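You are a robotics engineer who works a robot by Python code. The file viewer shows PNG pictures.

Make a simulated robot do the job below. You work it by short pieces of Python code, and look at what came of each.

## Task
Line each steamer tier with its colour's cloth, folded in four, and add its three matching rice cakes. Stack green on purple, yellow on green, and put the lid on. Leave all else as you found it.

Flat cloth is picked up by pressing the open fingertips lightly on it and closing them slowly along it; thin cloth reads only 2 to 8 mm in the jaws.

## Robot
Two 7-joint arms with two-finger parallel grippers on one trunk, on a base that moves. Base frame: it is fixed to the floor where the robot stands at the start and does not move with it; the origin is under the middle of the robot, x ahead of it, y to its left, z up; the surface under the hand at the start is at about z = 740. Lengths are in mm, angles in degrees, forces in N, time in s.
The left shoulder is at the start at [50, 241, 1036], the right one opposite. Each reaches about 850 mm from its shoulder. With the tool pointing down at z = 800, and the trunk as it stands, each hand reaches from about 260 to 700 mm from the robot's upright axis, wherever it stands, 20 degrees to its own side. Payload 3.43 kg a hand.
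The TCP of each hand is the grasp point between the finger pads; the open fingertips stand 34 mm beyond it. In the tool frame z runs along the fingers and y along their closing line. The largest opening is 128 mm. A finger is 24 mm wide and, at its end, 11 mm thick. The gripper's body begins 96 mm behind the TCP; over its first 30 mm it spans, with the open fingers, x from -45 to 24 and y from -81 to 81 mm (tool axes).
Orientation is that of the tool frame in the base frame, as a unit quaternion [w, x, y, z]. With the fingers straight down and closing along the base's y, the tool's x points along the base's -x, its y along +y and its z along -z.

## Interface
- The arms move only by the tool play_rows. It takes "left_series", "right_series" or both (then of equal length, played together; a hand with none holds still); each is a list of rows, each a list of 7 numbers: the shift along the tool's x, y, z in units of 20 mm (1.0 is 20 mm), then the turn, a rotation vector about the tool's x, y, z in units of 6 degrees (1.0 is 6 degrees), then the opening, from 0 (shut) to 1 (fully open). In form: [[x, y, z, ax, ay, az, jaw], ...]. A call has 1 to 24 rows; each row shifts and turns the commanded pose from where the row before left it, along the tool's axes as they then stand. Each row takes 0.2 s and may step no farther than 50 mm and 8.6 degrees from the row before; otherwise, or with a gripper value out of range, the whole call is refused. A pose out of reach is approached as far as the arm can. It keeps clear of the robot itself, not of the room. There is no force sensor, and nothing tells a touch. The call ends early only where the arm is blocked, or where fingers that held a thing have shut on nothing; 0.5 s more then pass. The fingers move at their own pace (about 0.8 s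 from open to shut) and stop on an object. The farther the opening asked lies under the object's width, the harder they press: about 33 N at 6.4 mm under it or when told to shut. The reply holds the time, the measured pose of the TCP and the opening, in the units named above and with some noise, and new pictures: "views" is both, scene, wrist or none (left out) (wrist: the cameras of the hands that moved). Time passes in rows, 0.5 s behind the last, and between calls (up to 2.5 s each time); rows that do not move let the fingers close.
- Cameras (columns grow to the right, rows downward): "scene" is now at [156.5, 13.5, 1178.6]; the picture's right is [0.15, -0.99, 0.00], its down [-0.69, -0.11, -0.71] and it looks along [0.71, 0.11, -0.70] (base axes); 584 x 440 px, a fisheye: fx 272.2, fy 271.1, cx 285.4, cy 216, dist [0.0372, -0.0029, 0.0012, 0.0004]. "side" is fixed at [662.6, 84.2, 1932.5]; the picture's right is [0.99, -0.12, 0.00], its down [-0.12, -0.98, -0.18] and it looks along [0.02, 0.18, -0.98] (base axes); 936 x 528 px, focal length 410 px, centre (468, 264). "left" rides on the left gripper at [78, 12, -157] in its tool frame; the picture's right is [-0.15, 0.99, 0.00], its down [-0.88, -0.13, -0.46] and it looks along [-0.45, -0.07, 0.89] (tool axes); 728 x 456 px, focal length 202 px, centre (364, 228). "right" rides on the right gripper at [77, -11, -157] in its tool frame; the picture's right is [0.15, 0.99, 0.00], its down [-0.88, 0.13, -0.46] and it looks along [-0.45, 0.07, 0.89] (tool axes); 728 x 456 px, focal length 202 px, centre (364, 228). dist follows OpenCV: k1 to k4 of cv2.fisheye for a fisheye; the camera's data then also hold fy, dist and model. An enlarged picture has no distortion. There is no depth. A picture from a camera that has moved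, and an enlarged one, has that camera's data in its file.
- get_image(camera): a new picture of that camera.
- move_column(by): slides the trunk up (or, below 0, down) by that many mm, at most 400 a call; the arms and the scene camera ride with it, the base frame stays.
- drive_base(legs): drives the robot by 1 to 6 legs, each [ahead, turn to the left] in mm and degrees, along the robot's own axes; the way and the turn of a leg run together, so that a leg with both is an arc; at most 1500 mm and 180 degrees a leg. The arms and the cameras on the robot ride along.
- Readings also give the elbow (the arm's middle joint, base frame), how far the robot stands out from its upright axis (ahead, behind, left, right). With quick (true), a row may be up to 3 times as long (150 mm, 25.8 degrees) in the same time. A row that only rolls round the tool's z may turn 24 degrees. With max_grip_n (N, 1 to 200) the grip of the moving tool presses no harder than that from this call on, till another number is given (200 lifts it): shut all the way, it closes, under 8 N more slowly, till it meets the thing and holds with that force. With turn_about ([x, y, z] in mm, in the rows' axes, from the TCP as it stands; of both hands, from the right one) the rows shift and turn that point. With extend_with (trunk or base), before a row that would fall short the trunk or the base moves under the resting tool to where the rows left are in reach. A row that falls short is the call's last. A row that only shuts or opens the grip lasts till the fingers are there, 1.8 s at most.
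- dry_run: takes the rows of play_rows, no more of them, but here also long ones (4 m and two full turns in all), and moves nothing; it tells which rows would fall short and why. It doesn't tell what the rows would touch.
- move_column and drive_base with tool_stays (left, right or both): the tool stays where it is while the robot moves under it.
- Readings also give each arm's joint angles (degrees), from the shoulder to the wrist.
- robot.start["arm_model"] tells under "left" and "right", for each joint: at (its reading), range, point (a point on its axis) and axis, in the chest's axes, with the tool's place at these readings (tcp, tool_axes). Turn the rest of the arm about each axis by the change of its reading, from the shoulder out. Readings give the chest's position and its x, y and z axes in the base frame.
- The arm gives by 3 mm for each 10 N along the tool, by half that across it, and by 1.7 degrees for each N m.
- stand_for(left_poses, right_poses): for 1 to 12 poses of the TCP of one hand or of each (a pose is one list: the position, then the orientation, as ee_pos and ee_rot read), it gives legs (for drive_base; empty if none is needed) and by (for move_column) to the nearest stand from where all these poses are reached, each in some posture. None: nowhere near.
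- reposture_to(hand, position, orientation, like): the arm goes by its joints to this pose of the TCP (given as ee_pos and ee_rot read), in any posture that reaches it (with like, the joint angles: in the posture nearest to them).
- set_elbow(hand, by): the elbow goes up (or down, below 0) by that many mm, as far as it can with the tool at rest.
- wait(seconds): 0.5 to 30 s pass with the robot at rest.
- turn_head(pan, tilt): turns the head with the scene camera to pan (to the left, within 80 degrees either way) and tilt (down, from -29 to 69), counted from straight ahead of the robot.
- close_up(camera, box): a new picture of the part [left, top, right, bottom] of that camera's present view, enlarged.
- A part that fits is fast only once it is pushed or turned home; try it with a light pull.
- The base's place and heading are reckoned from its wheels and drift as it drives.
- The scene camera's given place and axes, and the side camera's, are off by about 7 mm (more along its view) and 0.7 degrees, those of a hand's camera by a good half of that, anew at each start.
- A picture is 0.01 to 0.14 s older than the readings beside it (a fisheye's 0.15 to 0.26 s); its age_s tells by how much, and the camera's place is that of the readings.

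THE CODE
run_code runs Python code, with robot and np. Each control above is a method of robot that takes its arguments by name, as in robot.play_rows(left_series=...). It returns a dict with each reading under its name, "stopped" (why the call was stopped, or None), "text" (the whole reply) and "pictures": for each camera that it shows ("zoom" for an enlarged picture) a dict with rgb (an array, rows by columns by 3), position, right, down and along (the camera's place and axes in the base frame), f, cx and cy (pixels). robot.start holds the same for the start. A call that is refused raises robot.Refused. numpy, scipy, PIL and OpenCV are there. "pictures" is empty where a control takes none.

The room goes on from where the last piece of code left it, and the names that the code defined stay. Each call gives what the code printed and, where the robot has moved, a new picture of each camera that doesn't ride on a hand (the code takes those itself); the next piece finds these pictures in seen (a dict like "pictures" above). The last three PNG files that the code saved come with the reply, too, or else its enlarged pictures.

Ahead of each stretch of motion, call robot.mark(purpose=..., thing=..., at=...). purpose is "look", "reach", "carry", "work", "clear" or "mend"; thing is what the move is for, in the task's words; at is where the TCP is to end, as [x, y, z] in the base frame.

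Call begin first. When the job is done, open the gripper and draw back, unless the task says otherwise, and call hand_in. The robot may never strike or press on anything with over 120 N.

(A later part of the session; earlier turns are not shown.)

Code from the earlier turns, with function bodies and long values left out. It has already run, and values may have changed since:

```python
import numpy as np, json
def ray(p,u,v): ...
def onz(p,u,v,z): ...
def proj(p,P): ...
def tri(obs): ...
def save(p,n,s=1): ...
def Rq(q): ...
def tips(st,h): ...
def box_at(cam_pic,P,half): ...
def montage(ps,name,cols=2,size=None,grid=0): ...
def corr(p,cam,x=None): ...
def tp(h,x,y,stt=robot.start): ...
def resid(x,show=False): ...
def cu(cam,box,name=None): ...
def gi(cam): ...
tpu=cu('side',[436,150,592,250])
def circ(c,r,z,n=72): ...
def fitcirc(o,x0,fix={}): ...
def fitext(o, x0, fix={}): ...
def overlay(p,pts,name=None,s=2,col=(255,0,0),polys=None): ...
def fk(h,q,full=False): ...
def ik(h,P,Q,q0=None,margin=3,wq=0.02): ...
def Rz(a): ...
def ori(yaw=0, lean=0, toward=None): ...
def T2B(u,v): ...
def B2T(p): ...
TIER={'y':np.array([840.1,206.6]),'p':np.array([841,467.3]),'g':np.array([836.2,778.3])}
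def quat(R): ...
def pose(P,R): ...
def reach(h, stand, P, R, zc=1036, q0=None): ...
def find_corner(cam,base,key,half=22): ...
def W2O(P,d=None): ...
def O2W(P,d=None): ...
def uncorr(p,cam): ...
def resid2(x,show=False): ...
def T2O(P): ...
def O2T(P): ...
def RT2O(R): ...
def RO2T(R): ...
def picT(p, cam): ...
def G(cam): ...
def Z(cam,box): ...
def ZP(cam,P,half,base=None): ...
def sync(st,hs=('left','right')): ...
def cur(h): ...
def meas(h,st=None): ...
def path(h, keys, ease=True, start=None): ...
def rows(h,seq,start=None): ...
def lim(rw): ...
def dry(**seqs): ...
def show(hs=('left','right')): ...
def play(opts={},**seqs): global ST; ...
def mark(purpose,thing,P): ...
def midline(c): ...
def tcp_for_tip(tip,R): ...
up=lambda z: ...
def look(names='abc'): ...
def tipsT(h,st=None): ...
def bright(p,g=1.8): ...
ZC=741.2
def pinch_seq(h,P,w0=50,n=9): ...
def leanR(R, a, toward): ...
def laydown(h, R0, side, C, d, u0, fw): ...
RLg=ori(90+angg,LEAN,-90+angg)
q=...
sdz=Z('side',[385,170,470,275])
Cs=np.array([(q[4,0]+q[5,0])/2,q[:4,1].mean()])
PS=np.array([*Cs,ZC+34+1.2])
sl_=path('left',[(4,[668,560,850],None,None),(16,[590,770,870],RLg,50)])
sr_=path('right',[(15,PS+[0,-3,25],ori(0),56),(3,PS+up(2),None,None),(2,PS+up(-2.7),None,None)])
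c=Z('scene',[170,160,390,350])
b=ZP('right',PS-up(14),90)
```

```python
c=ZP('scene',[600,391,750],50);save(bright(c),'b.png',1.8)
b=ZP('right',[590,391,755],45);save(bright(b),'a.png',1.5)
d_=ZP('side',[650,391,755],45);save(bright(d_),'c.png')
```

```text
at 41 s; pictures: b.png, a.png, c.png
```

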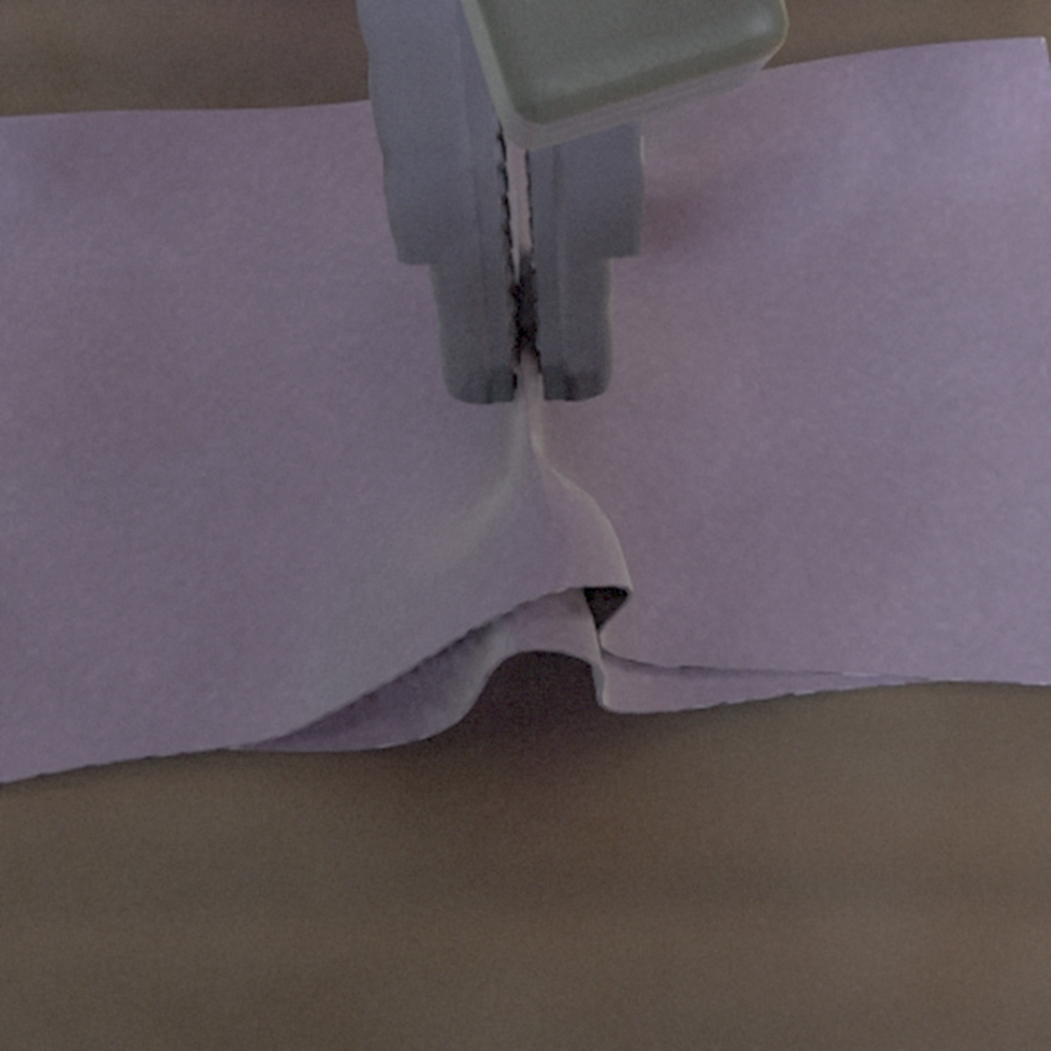

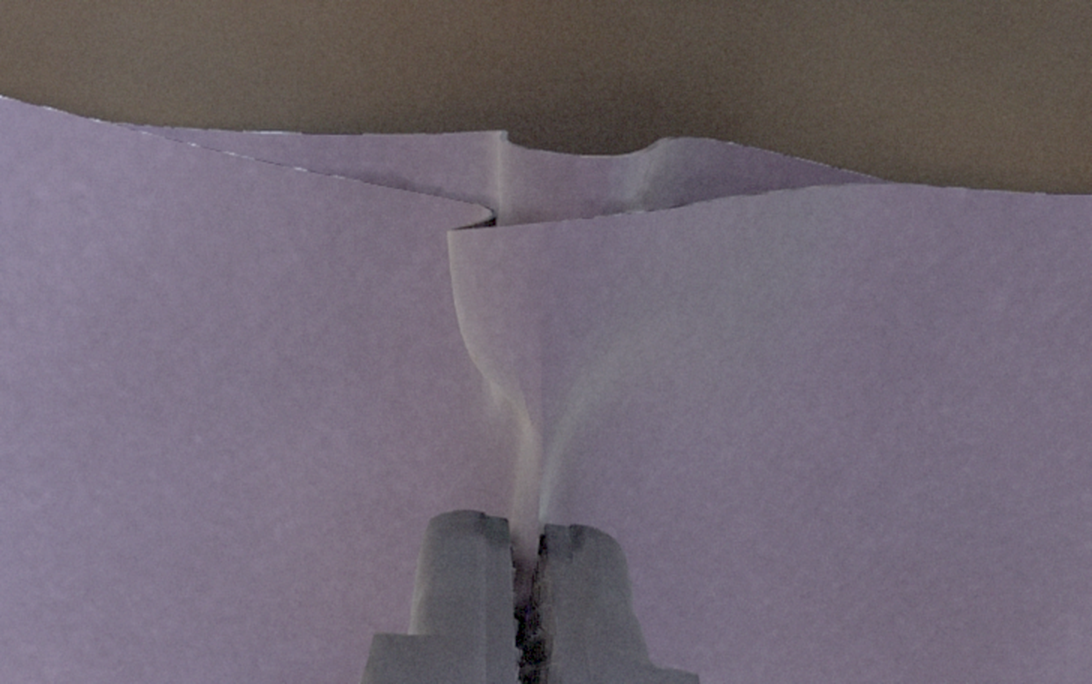

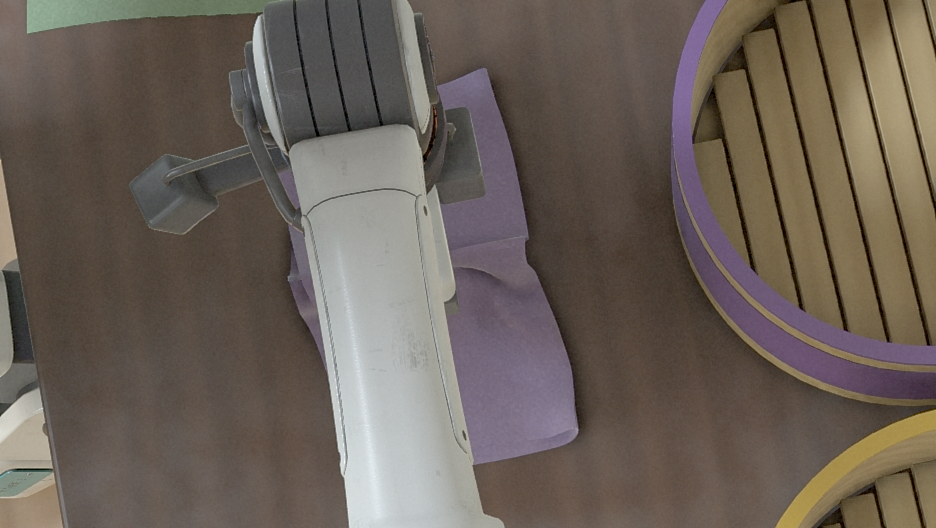

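```python
print('bottom arch',tri([(c,545/1.8,651/1.8),(b,585/1.5,155/1.5)]),tri([(c,607/1.8,710/1.8),(b,507/1.5,131/1.5)]))
print('top',tri([(c,630/1.8,588/1.8),(b,448/1.5,231/1.5)]),tri([(c,530/1.8,603/1.8),(b,585/1.5,217/1.5)]))
print('ridge at finger',tri([(c,528/1.8,365/1.8),(b,528/1.5,560/1.5)]))
```

```text
bottom arch (array([563.6, 390.4, 775.6]), [np.float64(0.6175204348855723), np.float64(0.6175204348855391)]) (array([564.7, 381.7, 748.6]), [np.float64(0.8573113729325869), np.float64(0.8573113729326768)])
top (array([574.7, 376.6, 771.9]), [np.float64(0.10133445532794466), np.float64(0.10133445532786423)]) (array([570. , 391.9, 778.4]), [np.float64(0.05959590277332341), np.float64(0.05959590277338101)])
ridge at finger (array([614.9, 391.8, 770.7]), [np.float64(0.4422644801508431), np.float64(0.44226448015067443)])
at 41 s; pictures: none, as the robot has not moved
```

```python
mark('carry','purple cloth',PS+[15,0,135])
play(right=path('right',[(6,PS+[4,0,100],None,None),(3,PS+[15,0,135],None,None)]))
Pt=meas('right')[0]-up(34)
c=ZP('scene',Pt-up(50),80);save(bright(c),'b.png',1.5)
b=ZP('right',Pt-up(40),70);l_=ZP('left',Pt-up(50),90)
montage([bright(b),bright(l_)],'a.png')
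d_=ZP('side',Pt-up(50),45);save(bright(d_),'c.png')
```

```text
NOTE ["right joints allow a turn about the tool's z of: [310.0, -70.0]"]
right T [637.4 391.1 912.2] err [0.59, -0.26, 0.8] rot err [ 0.   0.  -0.1] w 3.4 q [98.4, 8.7, -79.4, 94.2, -80.6, 101.1, -95.2] elbow [ 591.  101. 1087.]
t 42.9 base [224.3, 394.2, 2.9] chest z 1038.2
Traceback (most recent call last):
  File "code30", line 6, in <module>
    b=ZP('right',Pt-up(40),70);l_=ZP('left',Pt-up(50),90)
                                  ~~^^^^^^^^^^^^^^^^^^^^^
  File "code18", line 19, in ZP
    return Z(cam,[max(0,u-hx),max(0,v-half),min(W,u+hx),min(H,v+half)])
  File "code18", line 15, in Z
    def Z(cam,box): return picT(cu(cam,box),cam)
                                ~~^^^^^^^^^
  File "code8", line 3, in cu
    r=robot.close_up(camera=cam,box=[int(round(b)) for b in box]); p=corr(r['pictures']['zoom'],cam)
Refused: -585 is not a number from 0 to 456
at 44 s; pictures: scene, side, b.png
```

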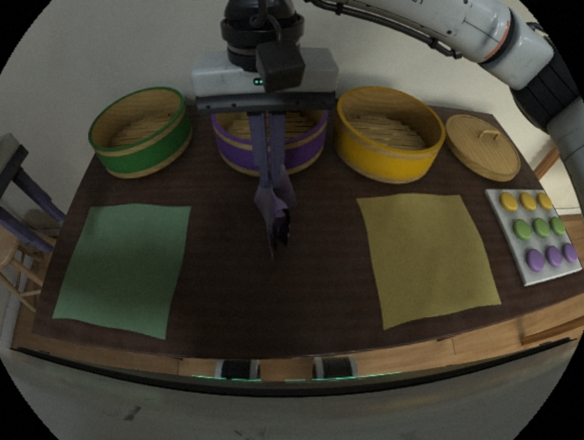

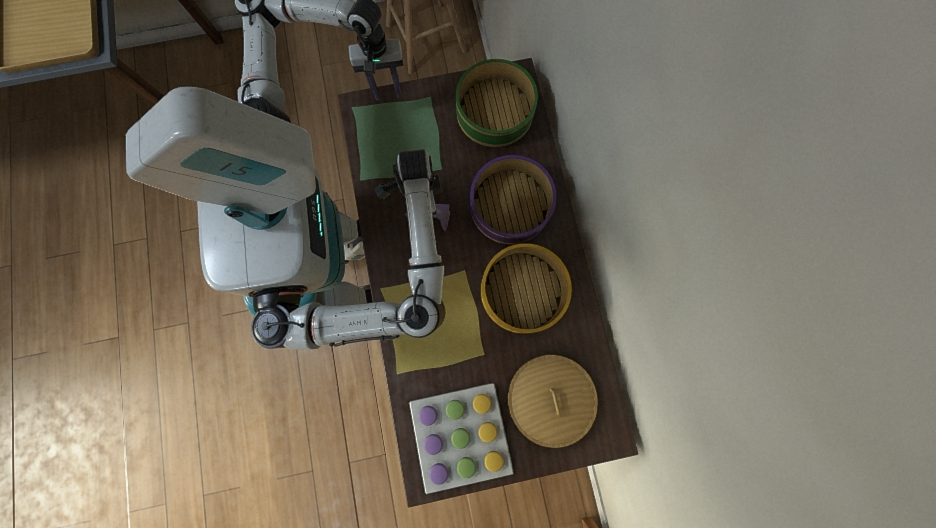

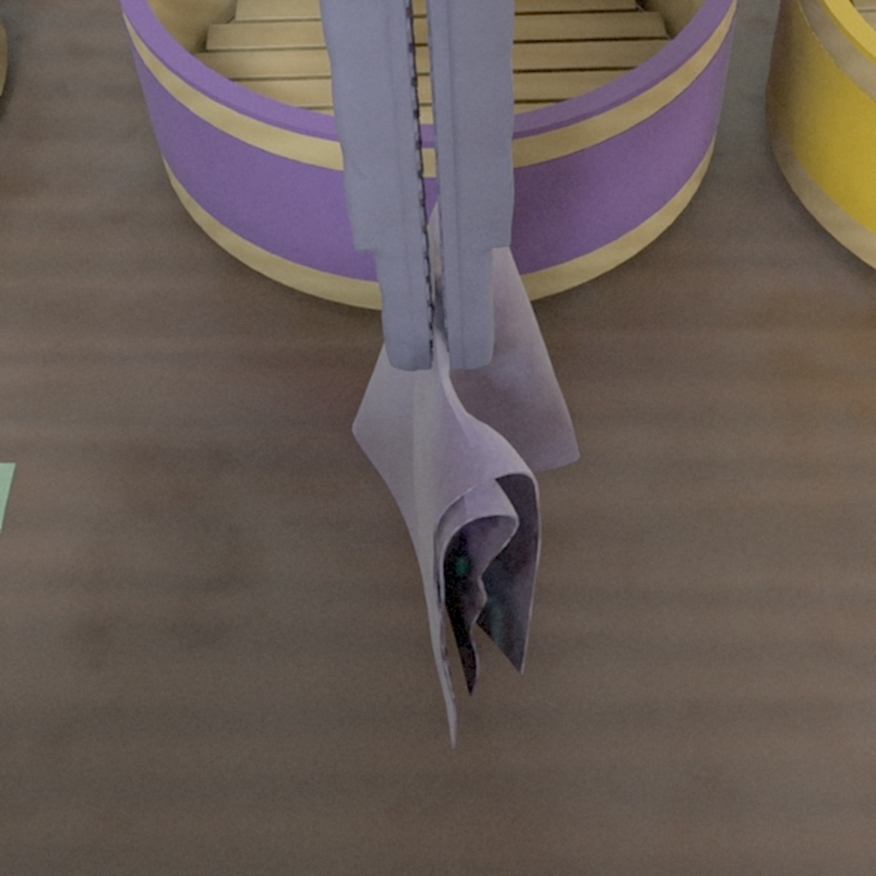

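```python
b=ZP('right',Pt-up(40),80);save(bright(b),'a.png',1.5)
d_=ZP('side',Pt-up(50),45);save(bright(d_),'c.png')
save(bright(G('left')),'b.png',1.5)
```

```text
at 44 s; pictures: a.png, c.png, b.png
```

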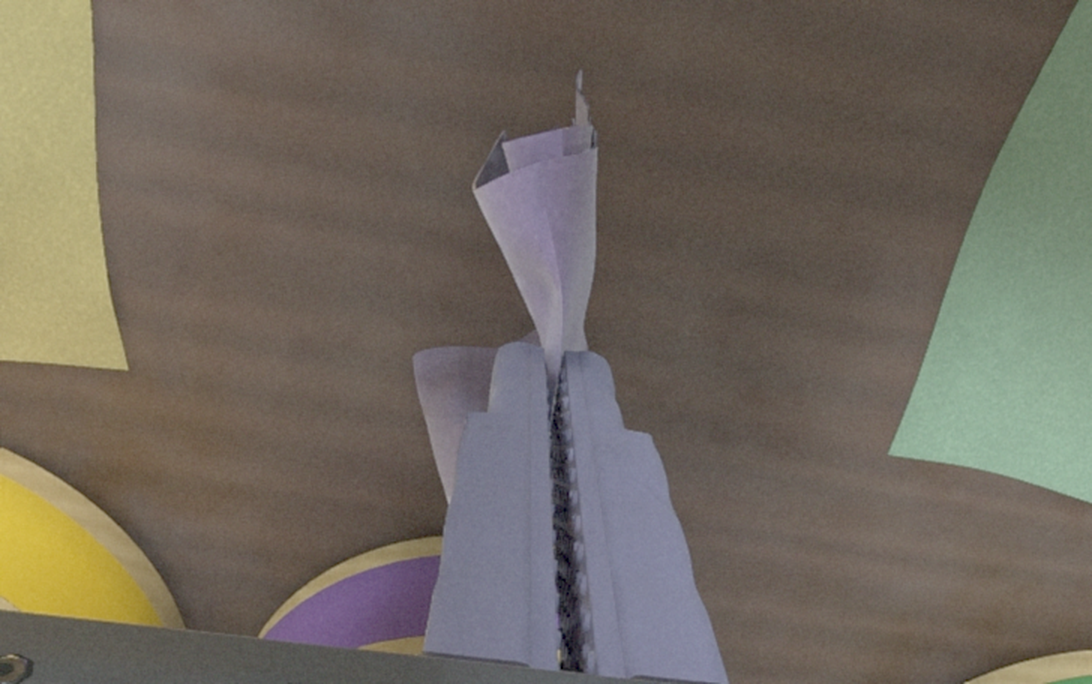

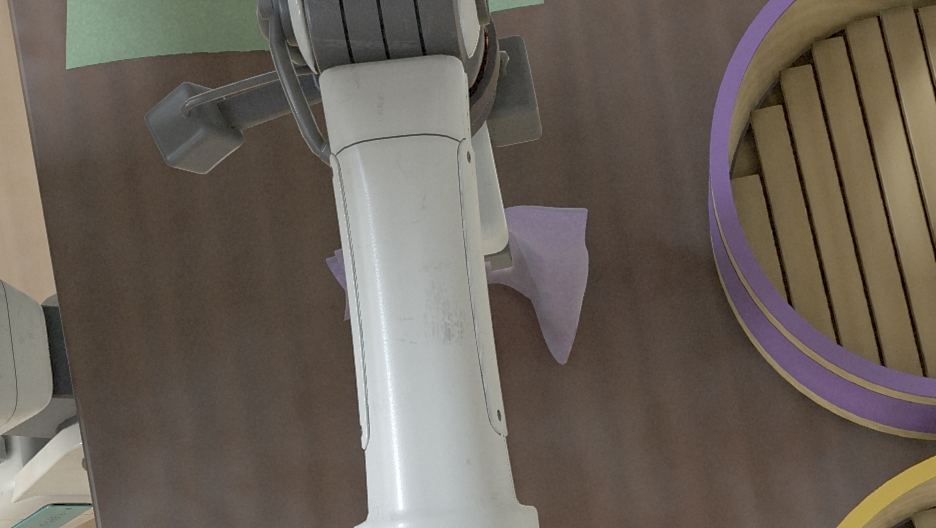

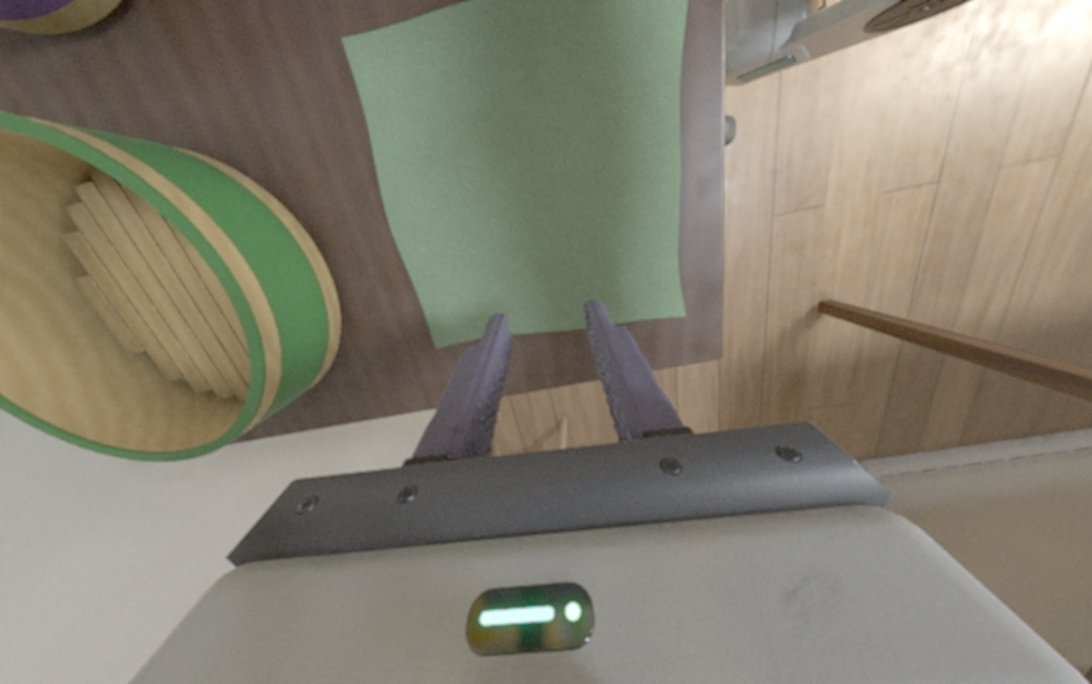

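```python
print('tip',Pt)
for n,o in dict(far_right=[(c,578/1.5,460/1.5),(d_,562,363),(b,414/1.5,353/1.5)],far_left=[(c,353/1.5,429/1.5),(d_,586,210)],near_left=[(c,454/1.5,747/1.5),(b,579/1.5,71/1.5)],near_right=[(c,522/1.5,673/1.5),(b,503/1.5,132/1.5)],near_top=[(c,533/1.5,478/1.5),(b,475/1.5,186/1.5)]).items():
    X,e=tri(o);print(n,X-Pt,np.array(e))
TT={k:B2T(v) for k,v in TIER.items()}
sy_=G('scene');
for k in 'pyg':
    pass
ov=[overlay(ZP('side',[*TT[k],800],55),None,s=1,polys=[circ(TT[k],120.5,832.5),circ(TT[k],111.5,832.5),circ(TT[k],111.5,755)]) for k in 'pyg']
montage(ov,'a.png')
```

```text
tip [637.4 391.1 878.2]
far_right [  33.6  -42.7 -107.8] [0.2 0.5 0.3]
far_left [  61.3   36.6 -122.1] [1.7 1.7]
near_left [ -67.9    1.9 -110.8] [0.4 0.4]
near_right [ -46.8  -19.8 -105.6] [0.1 0.1]
near_top [-45.4 -22.3  -2.3] [0.4 0.4]
a.png tile 936 528
at 44 s; pictures: a.png
```

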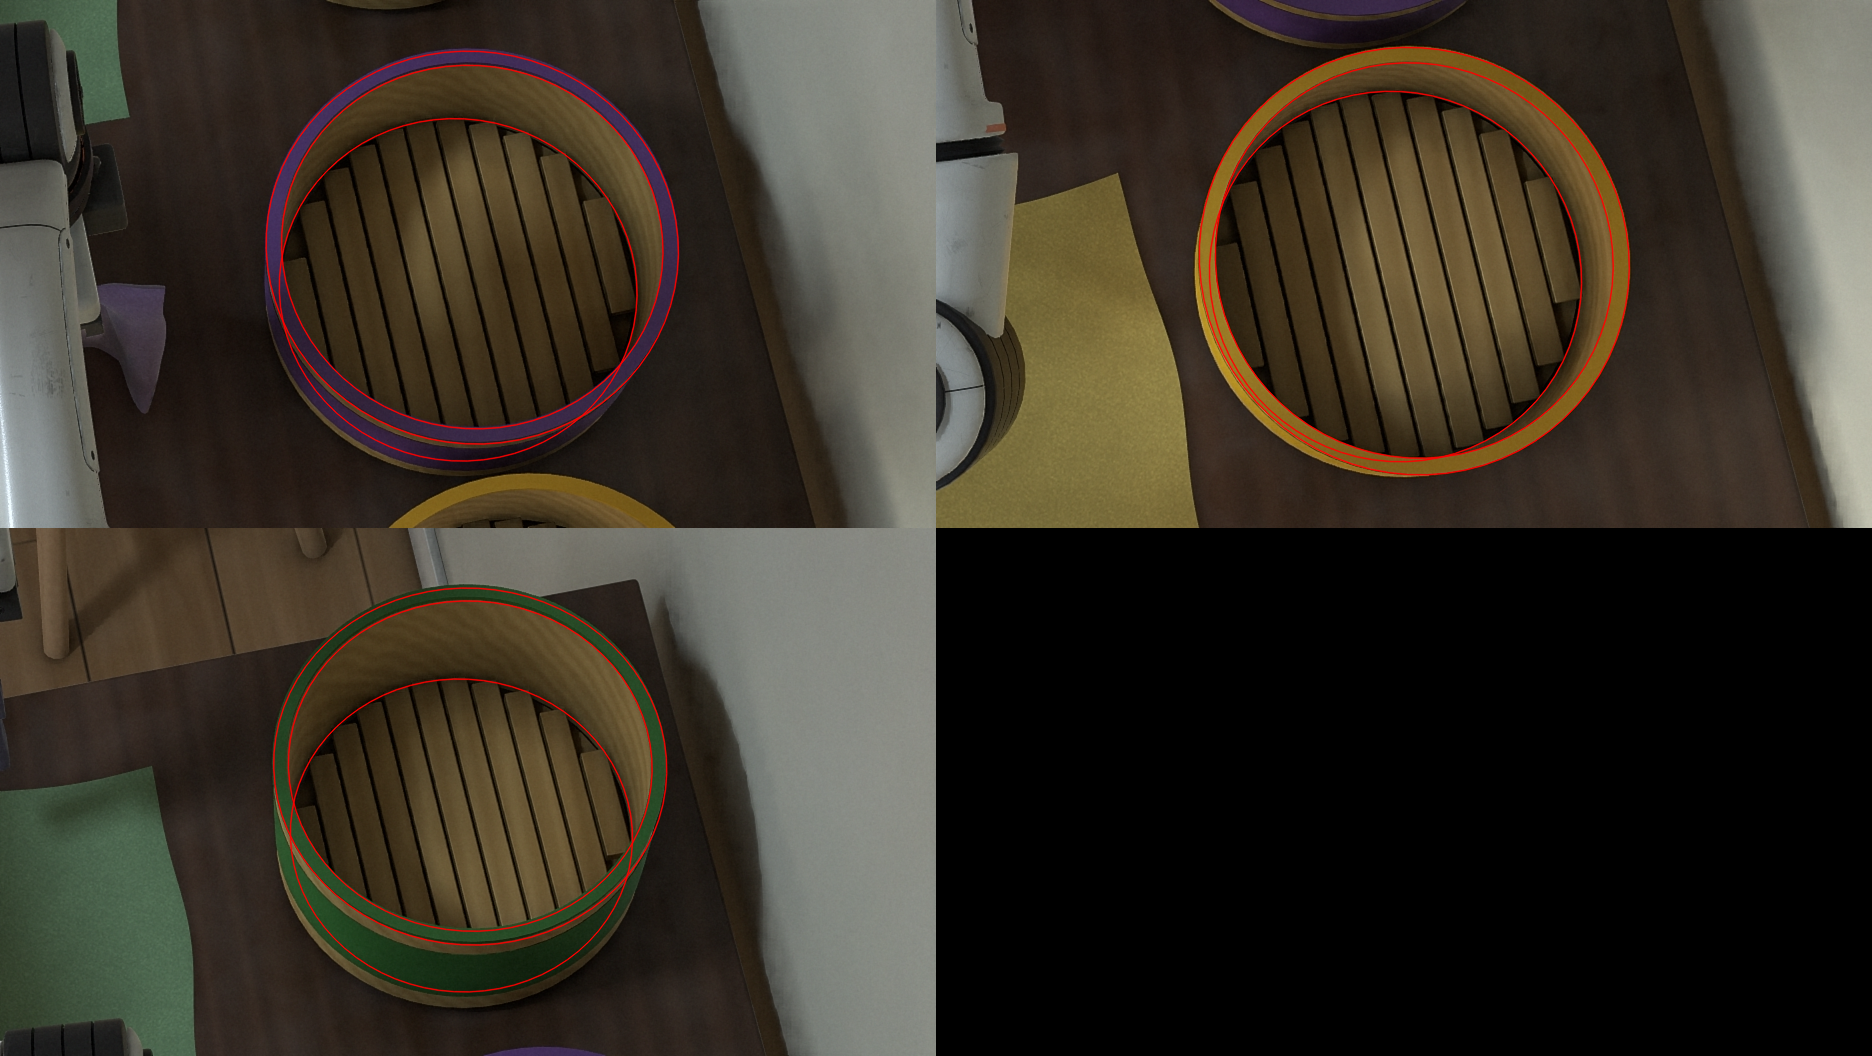

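```python
ZF=755.
def line_keys(Cn,hd,yaw,first=10,send=47):
    f=np.array([np.cos(np.radians(hd)),np.sin(np.radians(hd))]);keys=[]
    for n,s,z,le in((first,-195,900,6),(4,-115,892,13),(4,-50,852,19),(4,5,808,23),(4,send,ZF+19,24)):
        R=ori(yaw,le,hd);keys.append((n,tcp_for_tip([*(Cn+s*f),z],R),R,None))
    return keys
sr_=path('right',line_keys(TT['p'],22,22-90,11))
r=dry(right=sr_);print(lim(rows('right',sr_)[0]))
```

```text
right 24 rows, max step (np.float64(42.8), np.float64(15.9))
every row is in reach
(np.float64(22.7), np.float64(8.0))
at 44 s; pictures: scene, side
```

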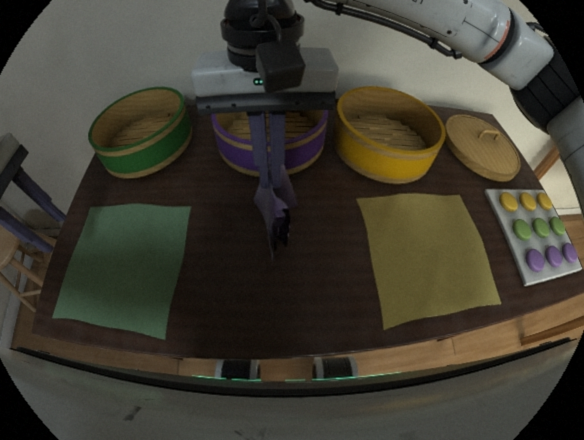

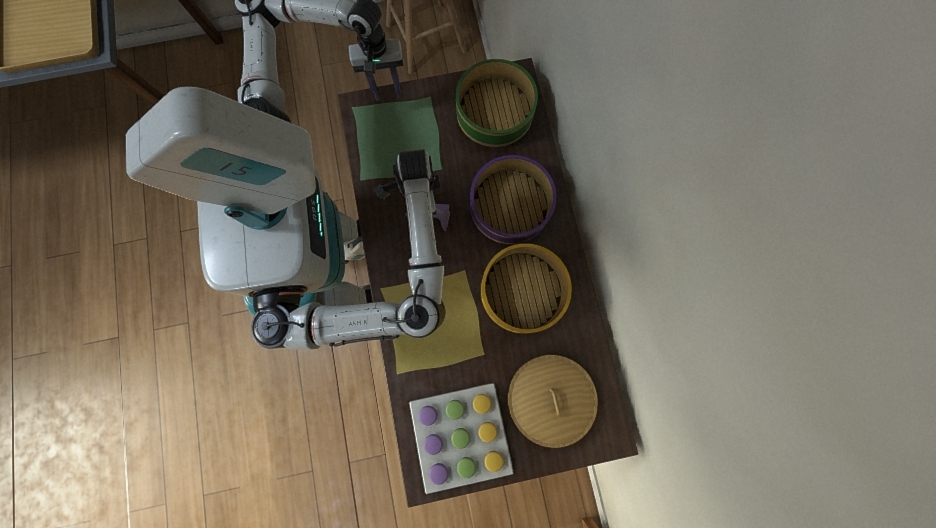

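```python
mark('carry','purple cloth',sr_[-1][0])
play(right=sr_[:15])
play(right=sr_[15:]) if False else None
Pt=meas('right')[0]+34*meas('right')[1][:,2]
c=ZP('scene',Pt-up(50),70);save(bright(c),'b.png',1.3)
b=ZP('right',Pt-up(40),90);save(bright(b),'a.png',1.3)
```

```text
NOTE ["right joints allow a turn about the tool's z of: [220.0, -120.0]"]
right T [765.7 345.8 925. ] err [0.88, -0.51, -0.13] rot err [ 0.1  0.2 -0.1] w 3.4 q [101.2, 15.7, -83.6, 83.0, -89.2, 91.2, -46.4] elbow [ 582.   63. 1097.]
t 47.3 base [224.3, 394.2, 2.9] chest z 1035.7
at 48 s; pictures: scene, side, b.png, a.png
```

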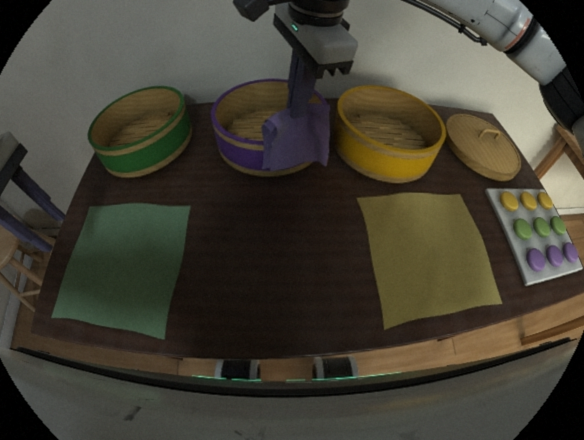

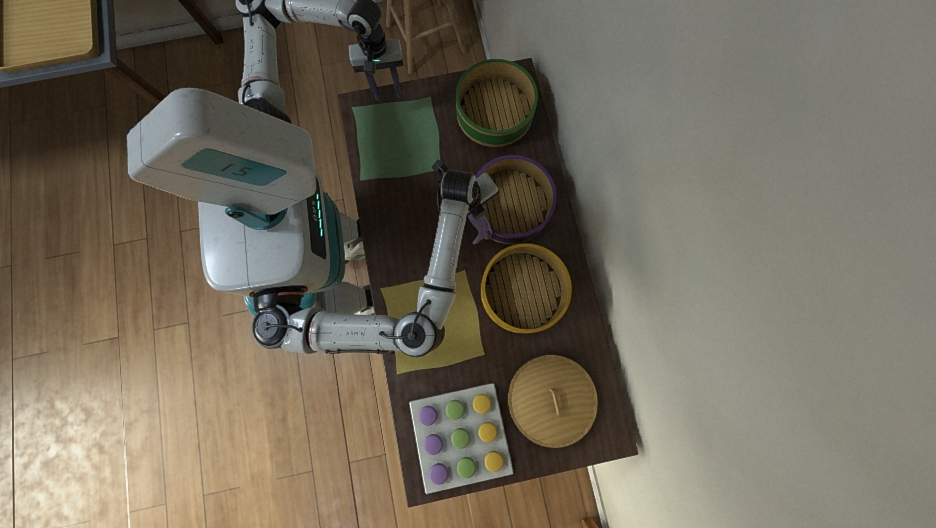

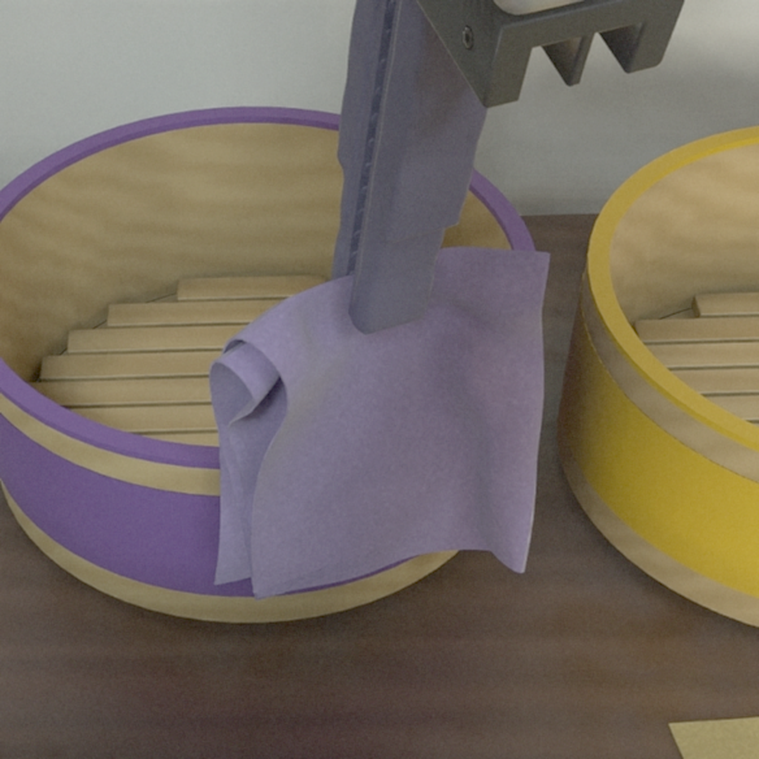

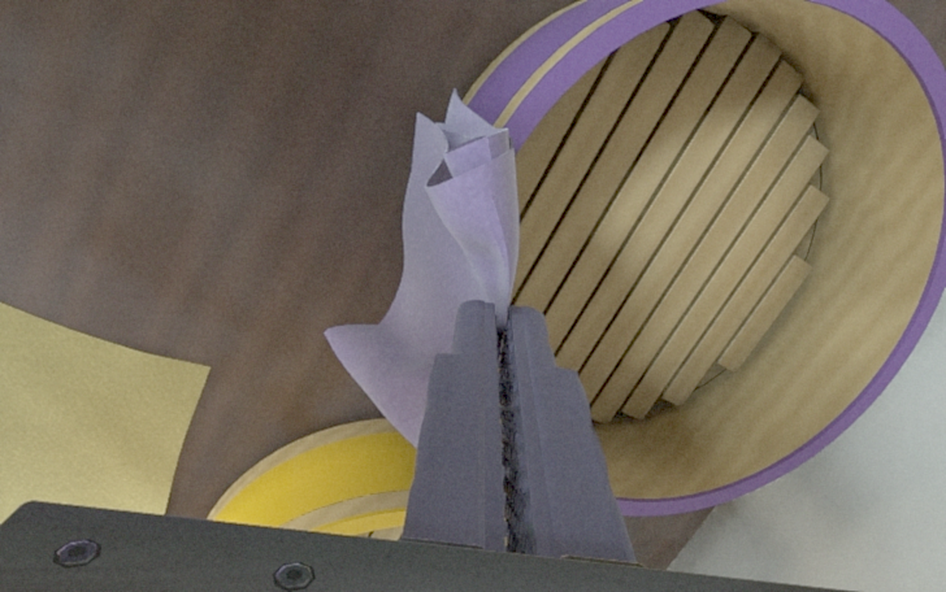

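```python
play(right=sr_[15:])
def tipP(h): P,R,_=meas(h);return P+34*R[:,2]
Cp=np.array([*TT['p'],780])
c=ZP('scene',Cp,70);save(bright(c),'b.png',1.3)
b=ZP('right',Cp-up(25),120);save(bright(b),'a.png',1.5)
d_=ZP('side',Cp,50);save(bright(d_),'c.png')
```

```text
NOTE ["right joints allow a turn about the tool's z of: [240.0, -100.0]"]
right T [908.9 404.3 805.4] err [-0.34, -0.34, 0.34] rot err [ 0.  -0.   0.2] w 3.8 q [88.1, -3.6, -89.4, 44.5, -102.1, 67.3, -64.3] elbow [ 597.  167. 1026.]
t 50.9 base [224.3, 394.2, 2.9] chest z 1035.7
at 51 s; pictures: scene, side, b.png, a.png, c.png
```

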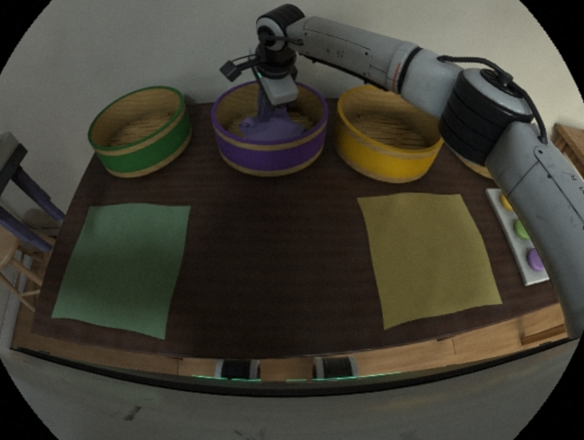

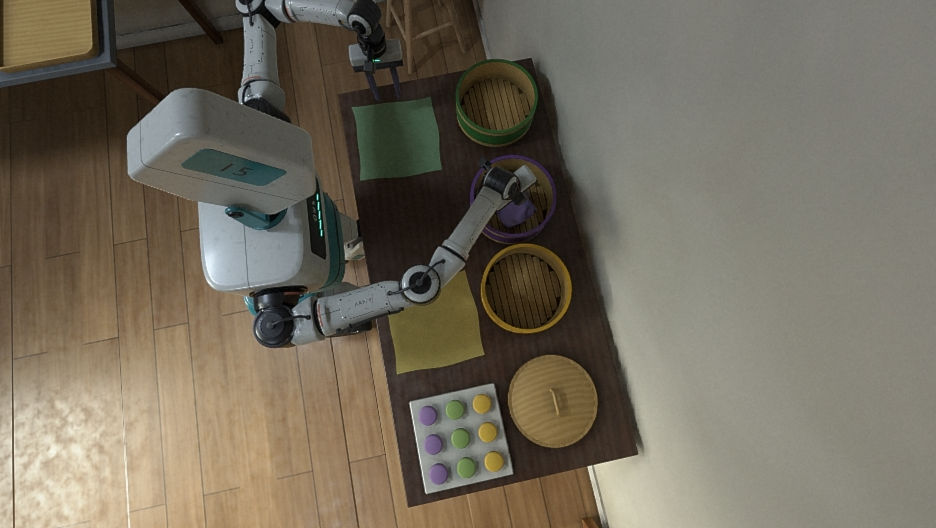

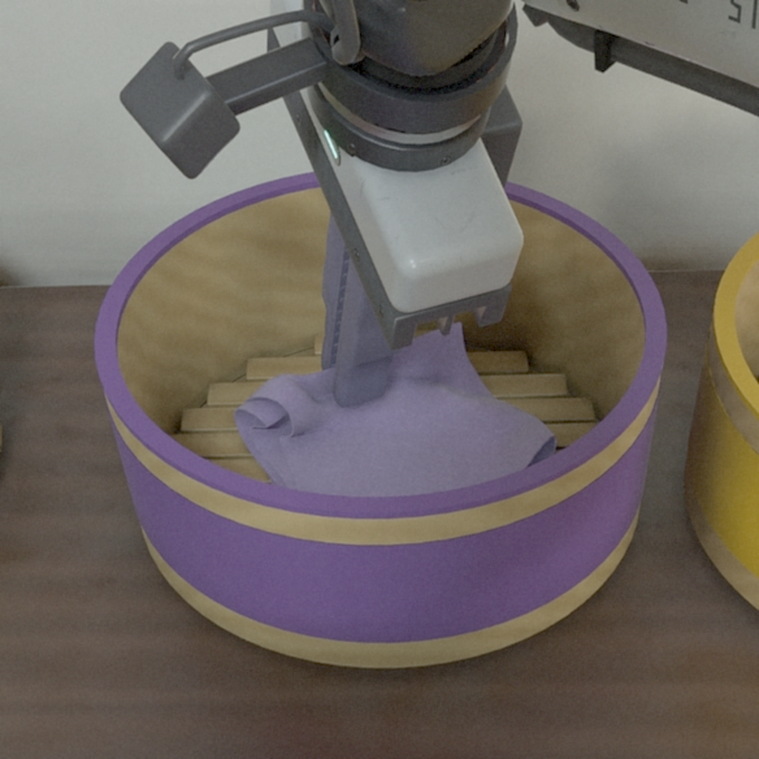

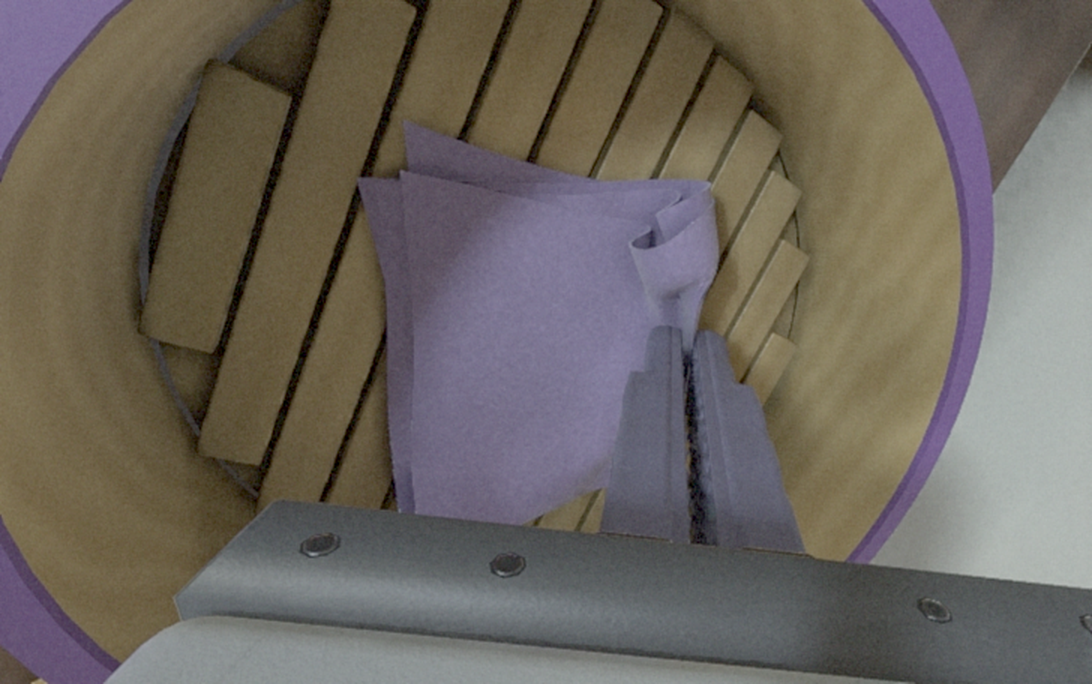

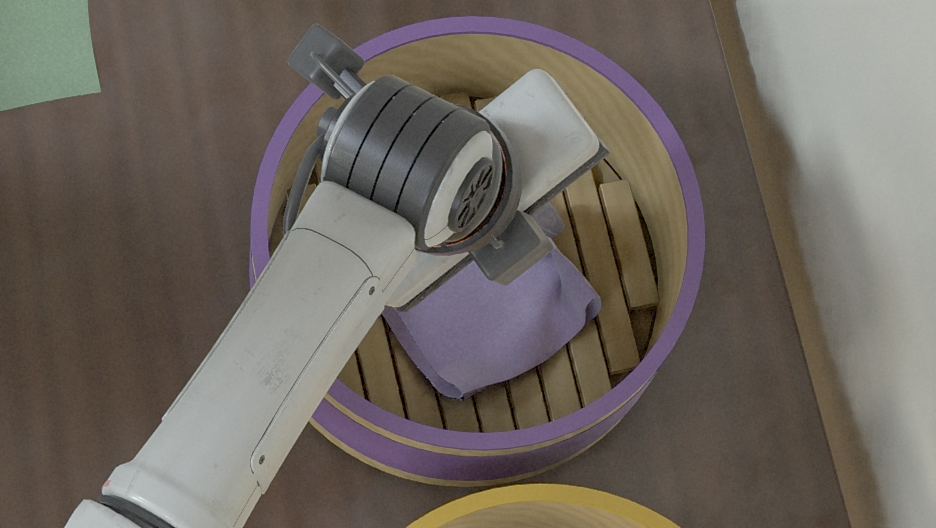

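```python
Q=onz(d_,455,390,760);print(Q,Q[:2]-TT['p'])
d2=ZP('side',Q,22);save(bright(d2),'c.png')
c2=ZP('scene',Q,25);save(bright(c2),'b.png',1.3)
print([ (onz(b,u/1.5,v/1.5,758)[:2]-TT['p'])@Rz(22)[:2,:2] for u,v in[(405,121),(359,178),(401,171),(400,510),(413,510)]])
print([ (onz(d_,u,v,760)[:2]-TT['p'])@Rz(22)[:2,:2] for u,v in[(385,315),(440,392),(462,398),(600,305),(540,355)]])
```

```text
[859.  328.2 760. ] [-19.6 -64. ]
[array([-41.6,  65.7]), array([-54.1,  50. ]), array([-43.4,  52.8]), array([-51.5, -63.3]), array([-47.3, -64. ])]
[array([-49.8,   5.7]), array([-49.7, -48.3]), array([-41.5, -58. ]), array([ 54.1, -56.8]), array([  9.1, -61.9])]
at 51 s; pictures: c.png, b.png
```

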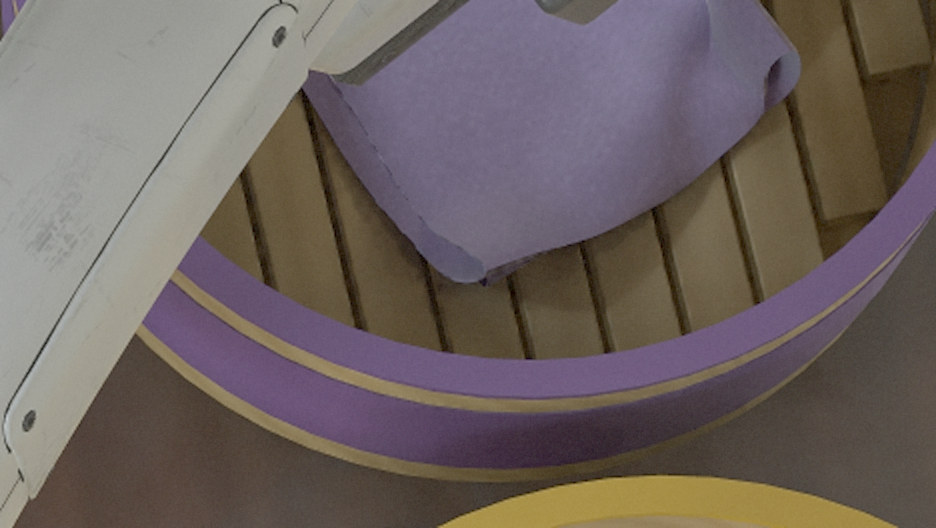

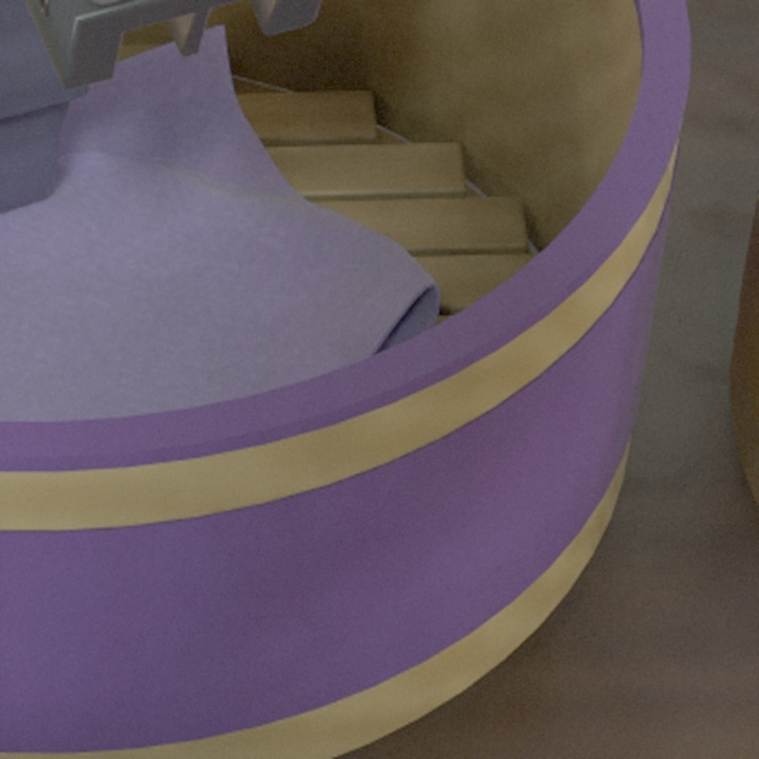

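```python
print(tri([(c2,432/1.3,283/1.3),(d2,485,265)]))
print(tri([(c2,224/1.3,27/1.3),(d2,800,62)]),tri([(c2,224/1.3,27/1.3),(d2,782,55)]))
print(tri([(c,236/1.3,410/1.3),(b,710/1.5,183/1.5)]),tri([(c,289/1.3,412/1.3),(b,630/1.5,245/1.5)]))
# slat height from the hand camera and the side camera
print(tri([(b,216/1.5,62/1.5),(tpuT:=picT(corr(uncorr(tpu,'side'),'side'),'side'),262,790-528)]))
print(tri([(b,292/1.5,96/1.5),(tpuT,283,785-528)]), tri([(b,417/1.5,8/1.5),(tpuT,302,722-528)]))
```

```text
(array([858.1, 319.4, 786.7]), [np.float64(0.5125375524822916), np.float64(0.5125375524823057)])
(array([945.2, 355.3, 784.3]), [np.float64(0.7143004454388088), np.float64(0.7143004454387557)]) (array([940.2, 356.1, 788.1]), [np.float64(0.03661029145104675), np.float64(0.03661029145097425)])
(array([898.2, 464.2, 773.9]), [np.float64(0.3518361228687694), np.float64(0.3518361228687344)]) (array([876.4, 436.9, 788.7]), [np.float64(0.11471382598618901), np.float64(0.11471382598620149)])
(array([776.5, 428.8, 757.2]), [np.float64(1.3371392005302727), np.float64(1.3371392005301947)])
(array([790.3, 429.9, 753.3]), [np.float64(0.052887849872157174), np.float64(0.05288784987214827)]) (array([809.2, 464.3, 753.4]), [np.float64(0.44871855468736294), np.float64(0.4487185546876087)])
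at 51 s; pictures: none, as the robot has not moved
```

```python
f22=np.array([np.cos(np.radians(22)),np.sin(np.radians(22)),0])
P,R,_=cur('right')
mark('carry','purple cloth',P+18*f22)
play(right=path('right',[(4,P+18*f22,None,None)]))
d2=ZP('side',Cp,40);save(bright(d2),'c.png')
c2=ZP('scene',Q+10*f22+up(10),30);save(bright(c2),'b.png',1.3)
b=ZP('right',Cp-up(25),120);save(bright(b),'a.png',1.5)
```

```text
NOTE ["right joints allow a turn about the tool's z of: [240.0, -100.0]"]
right T [925.6 411.1 805.1] err [-0.33, -0.28, 0.04] rot err [0.1 0.1 0.2] w 3.8 q [87.8, -9.9, -88.1, 31.6, -100.4, 66.4, -71.4] elbow [ 592.  201. 1025.]
t 52.1 base [224.3, 394.2, 2.9] chest z 1035.7
at 52 s; pictures: scene, side, c.png, b.png, a.png
```

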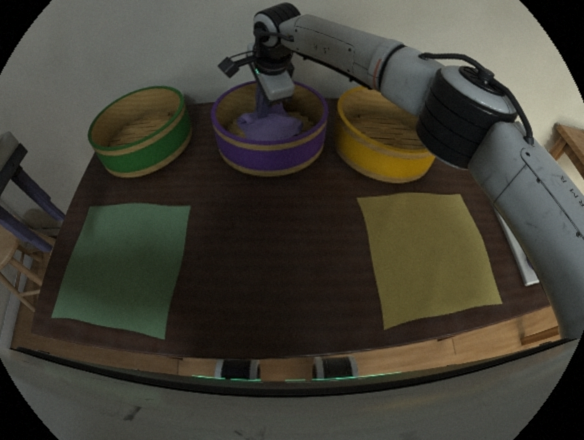

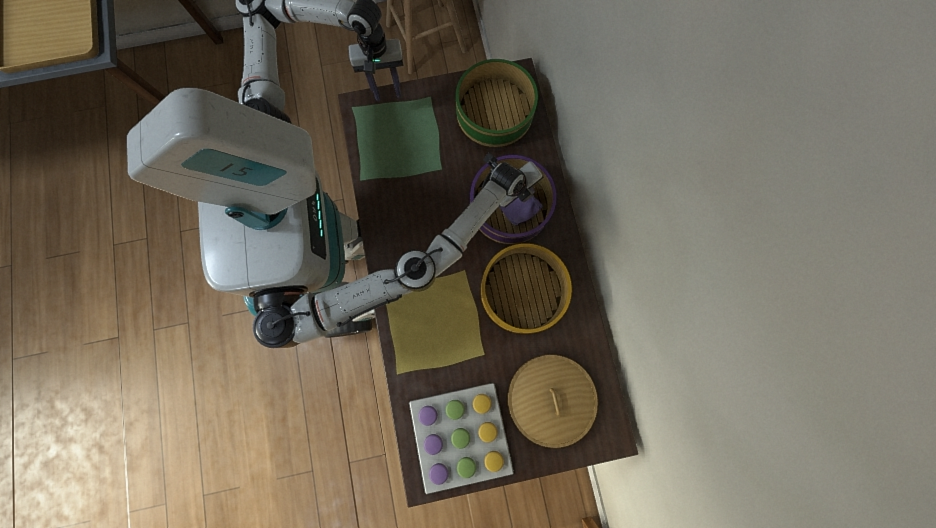

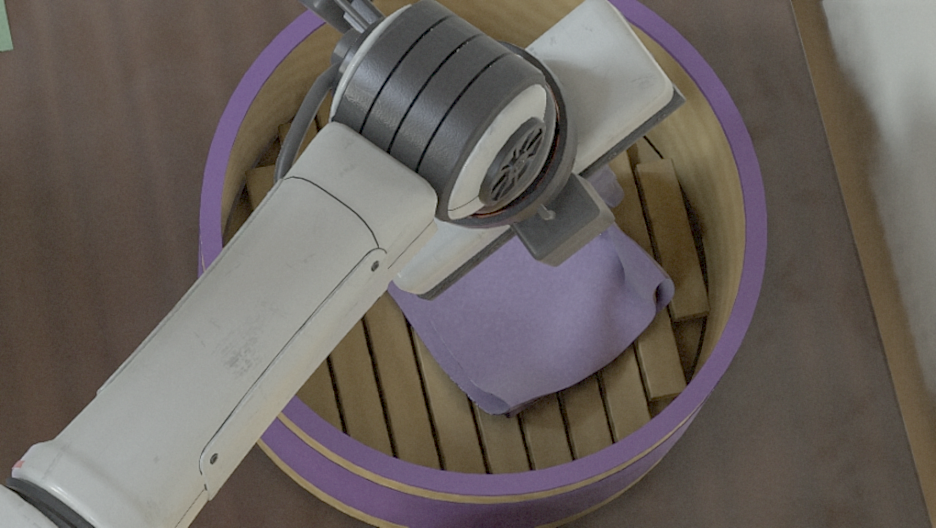

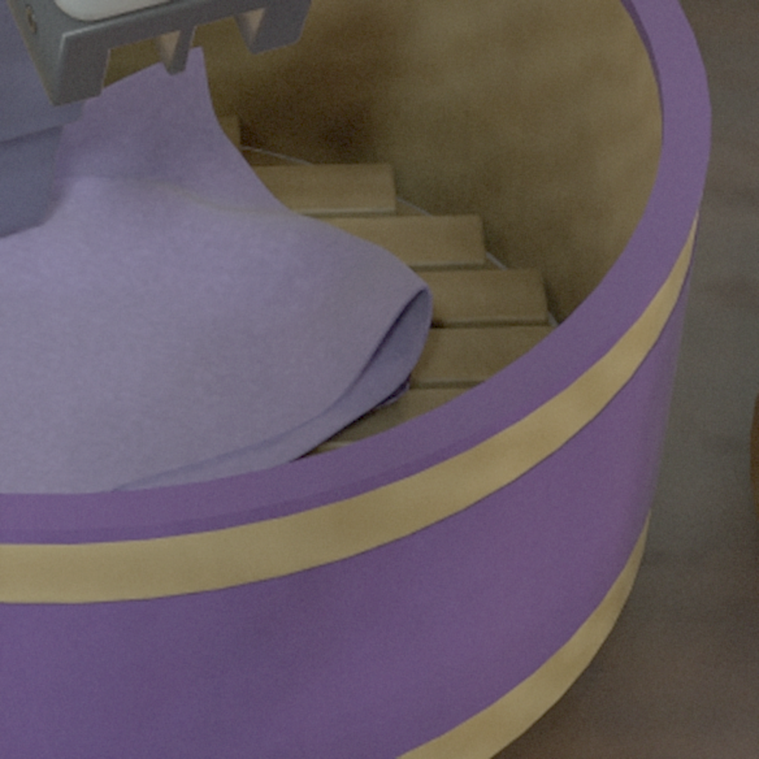

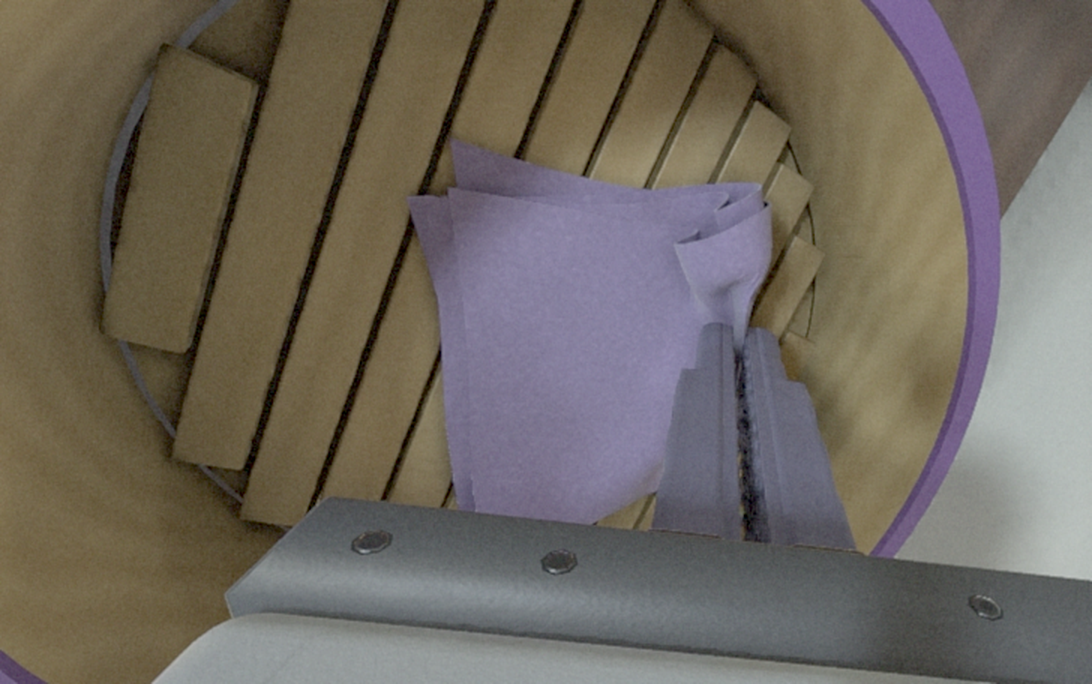

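```python
P,R,_=cur('right')
mark('clear','purple cloth',P-40*f22+up(125))
play(right=path('right',[(4,P+up(3),None,38),(1,None,None,None),(4,P-8*f22+up(45),None,None),(5,P-60*f22+up(125),ori(-75,14,22),50)]))
d2=ZP('side',Cp,45);save(bright(d2),'c.png')
c2=ZP('scene',Cp,55);save(bright(c2),'b.png',1.3)
b=ZP('right',Cp-up(25),80);save(bright(b),'a.png',1.5)
```

```text
NOTE ["right joints allow a turn about the tool's z of: [230.0, -110.0]"]
right T [870.5 388.2 930.5] err [0.17, -0.76, 0.44] rot err [ 0.  -0.  -0.2] w 50.6 q [101.0, -6.3, -83.4, 38.0, -92.3, 88.8, -62.5] elbow [ 589.  182. 1097.]
t 56.0 base [224.3, 394.2, 2.9] chest z 1035.7
at 56 s; pictures: scene, side, c.png, b.png, a.png
```

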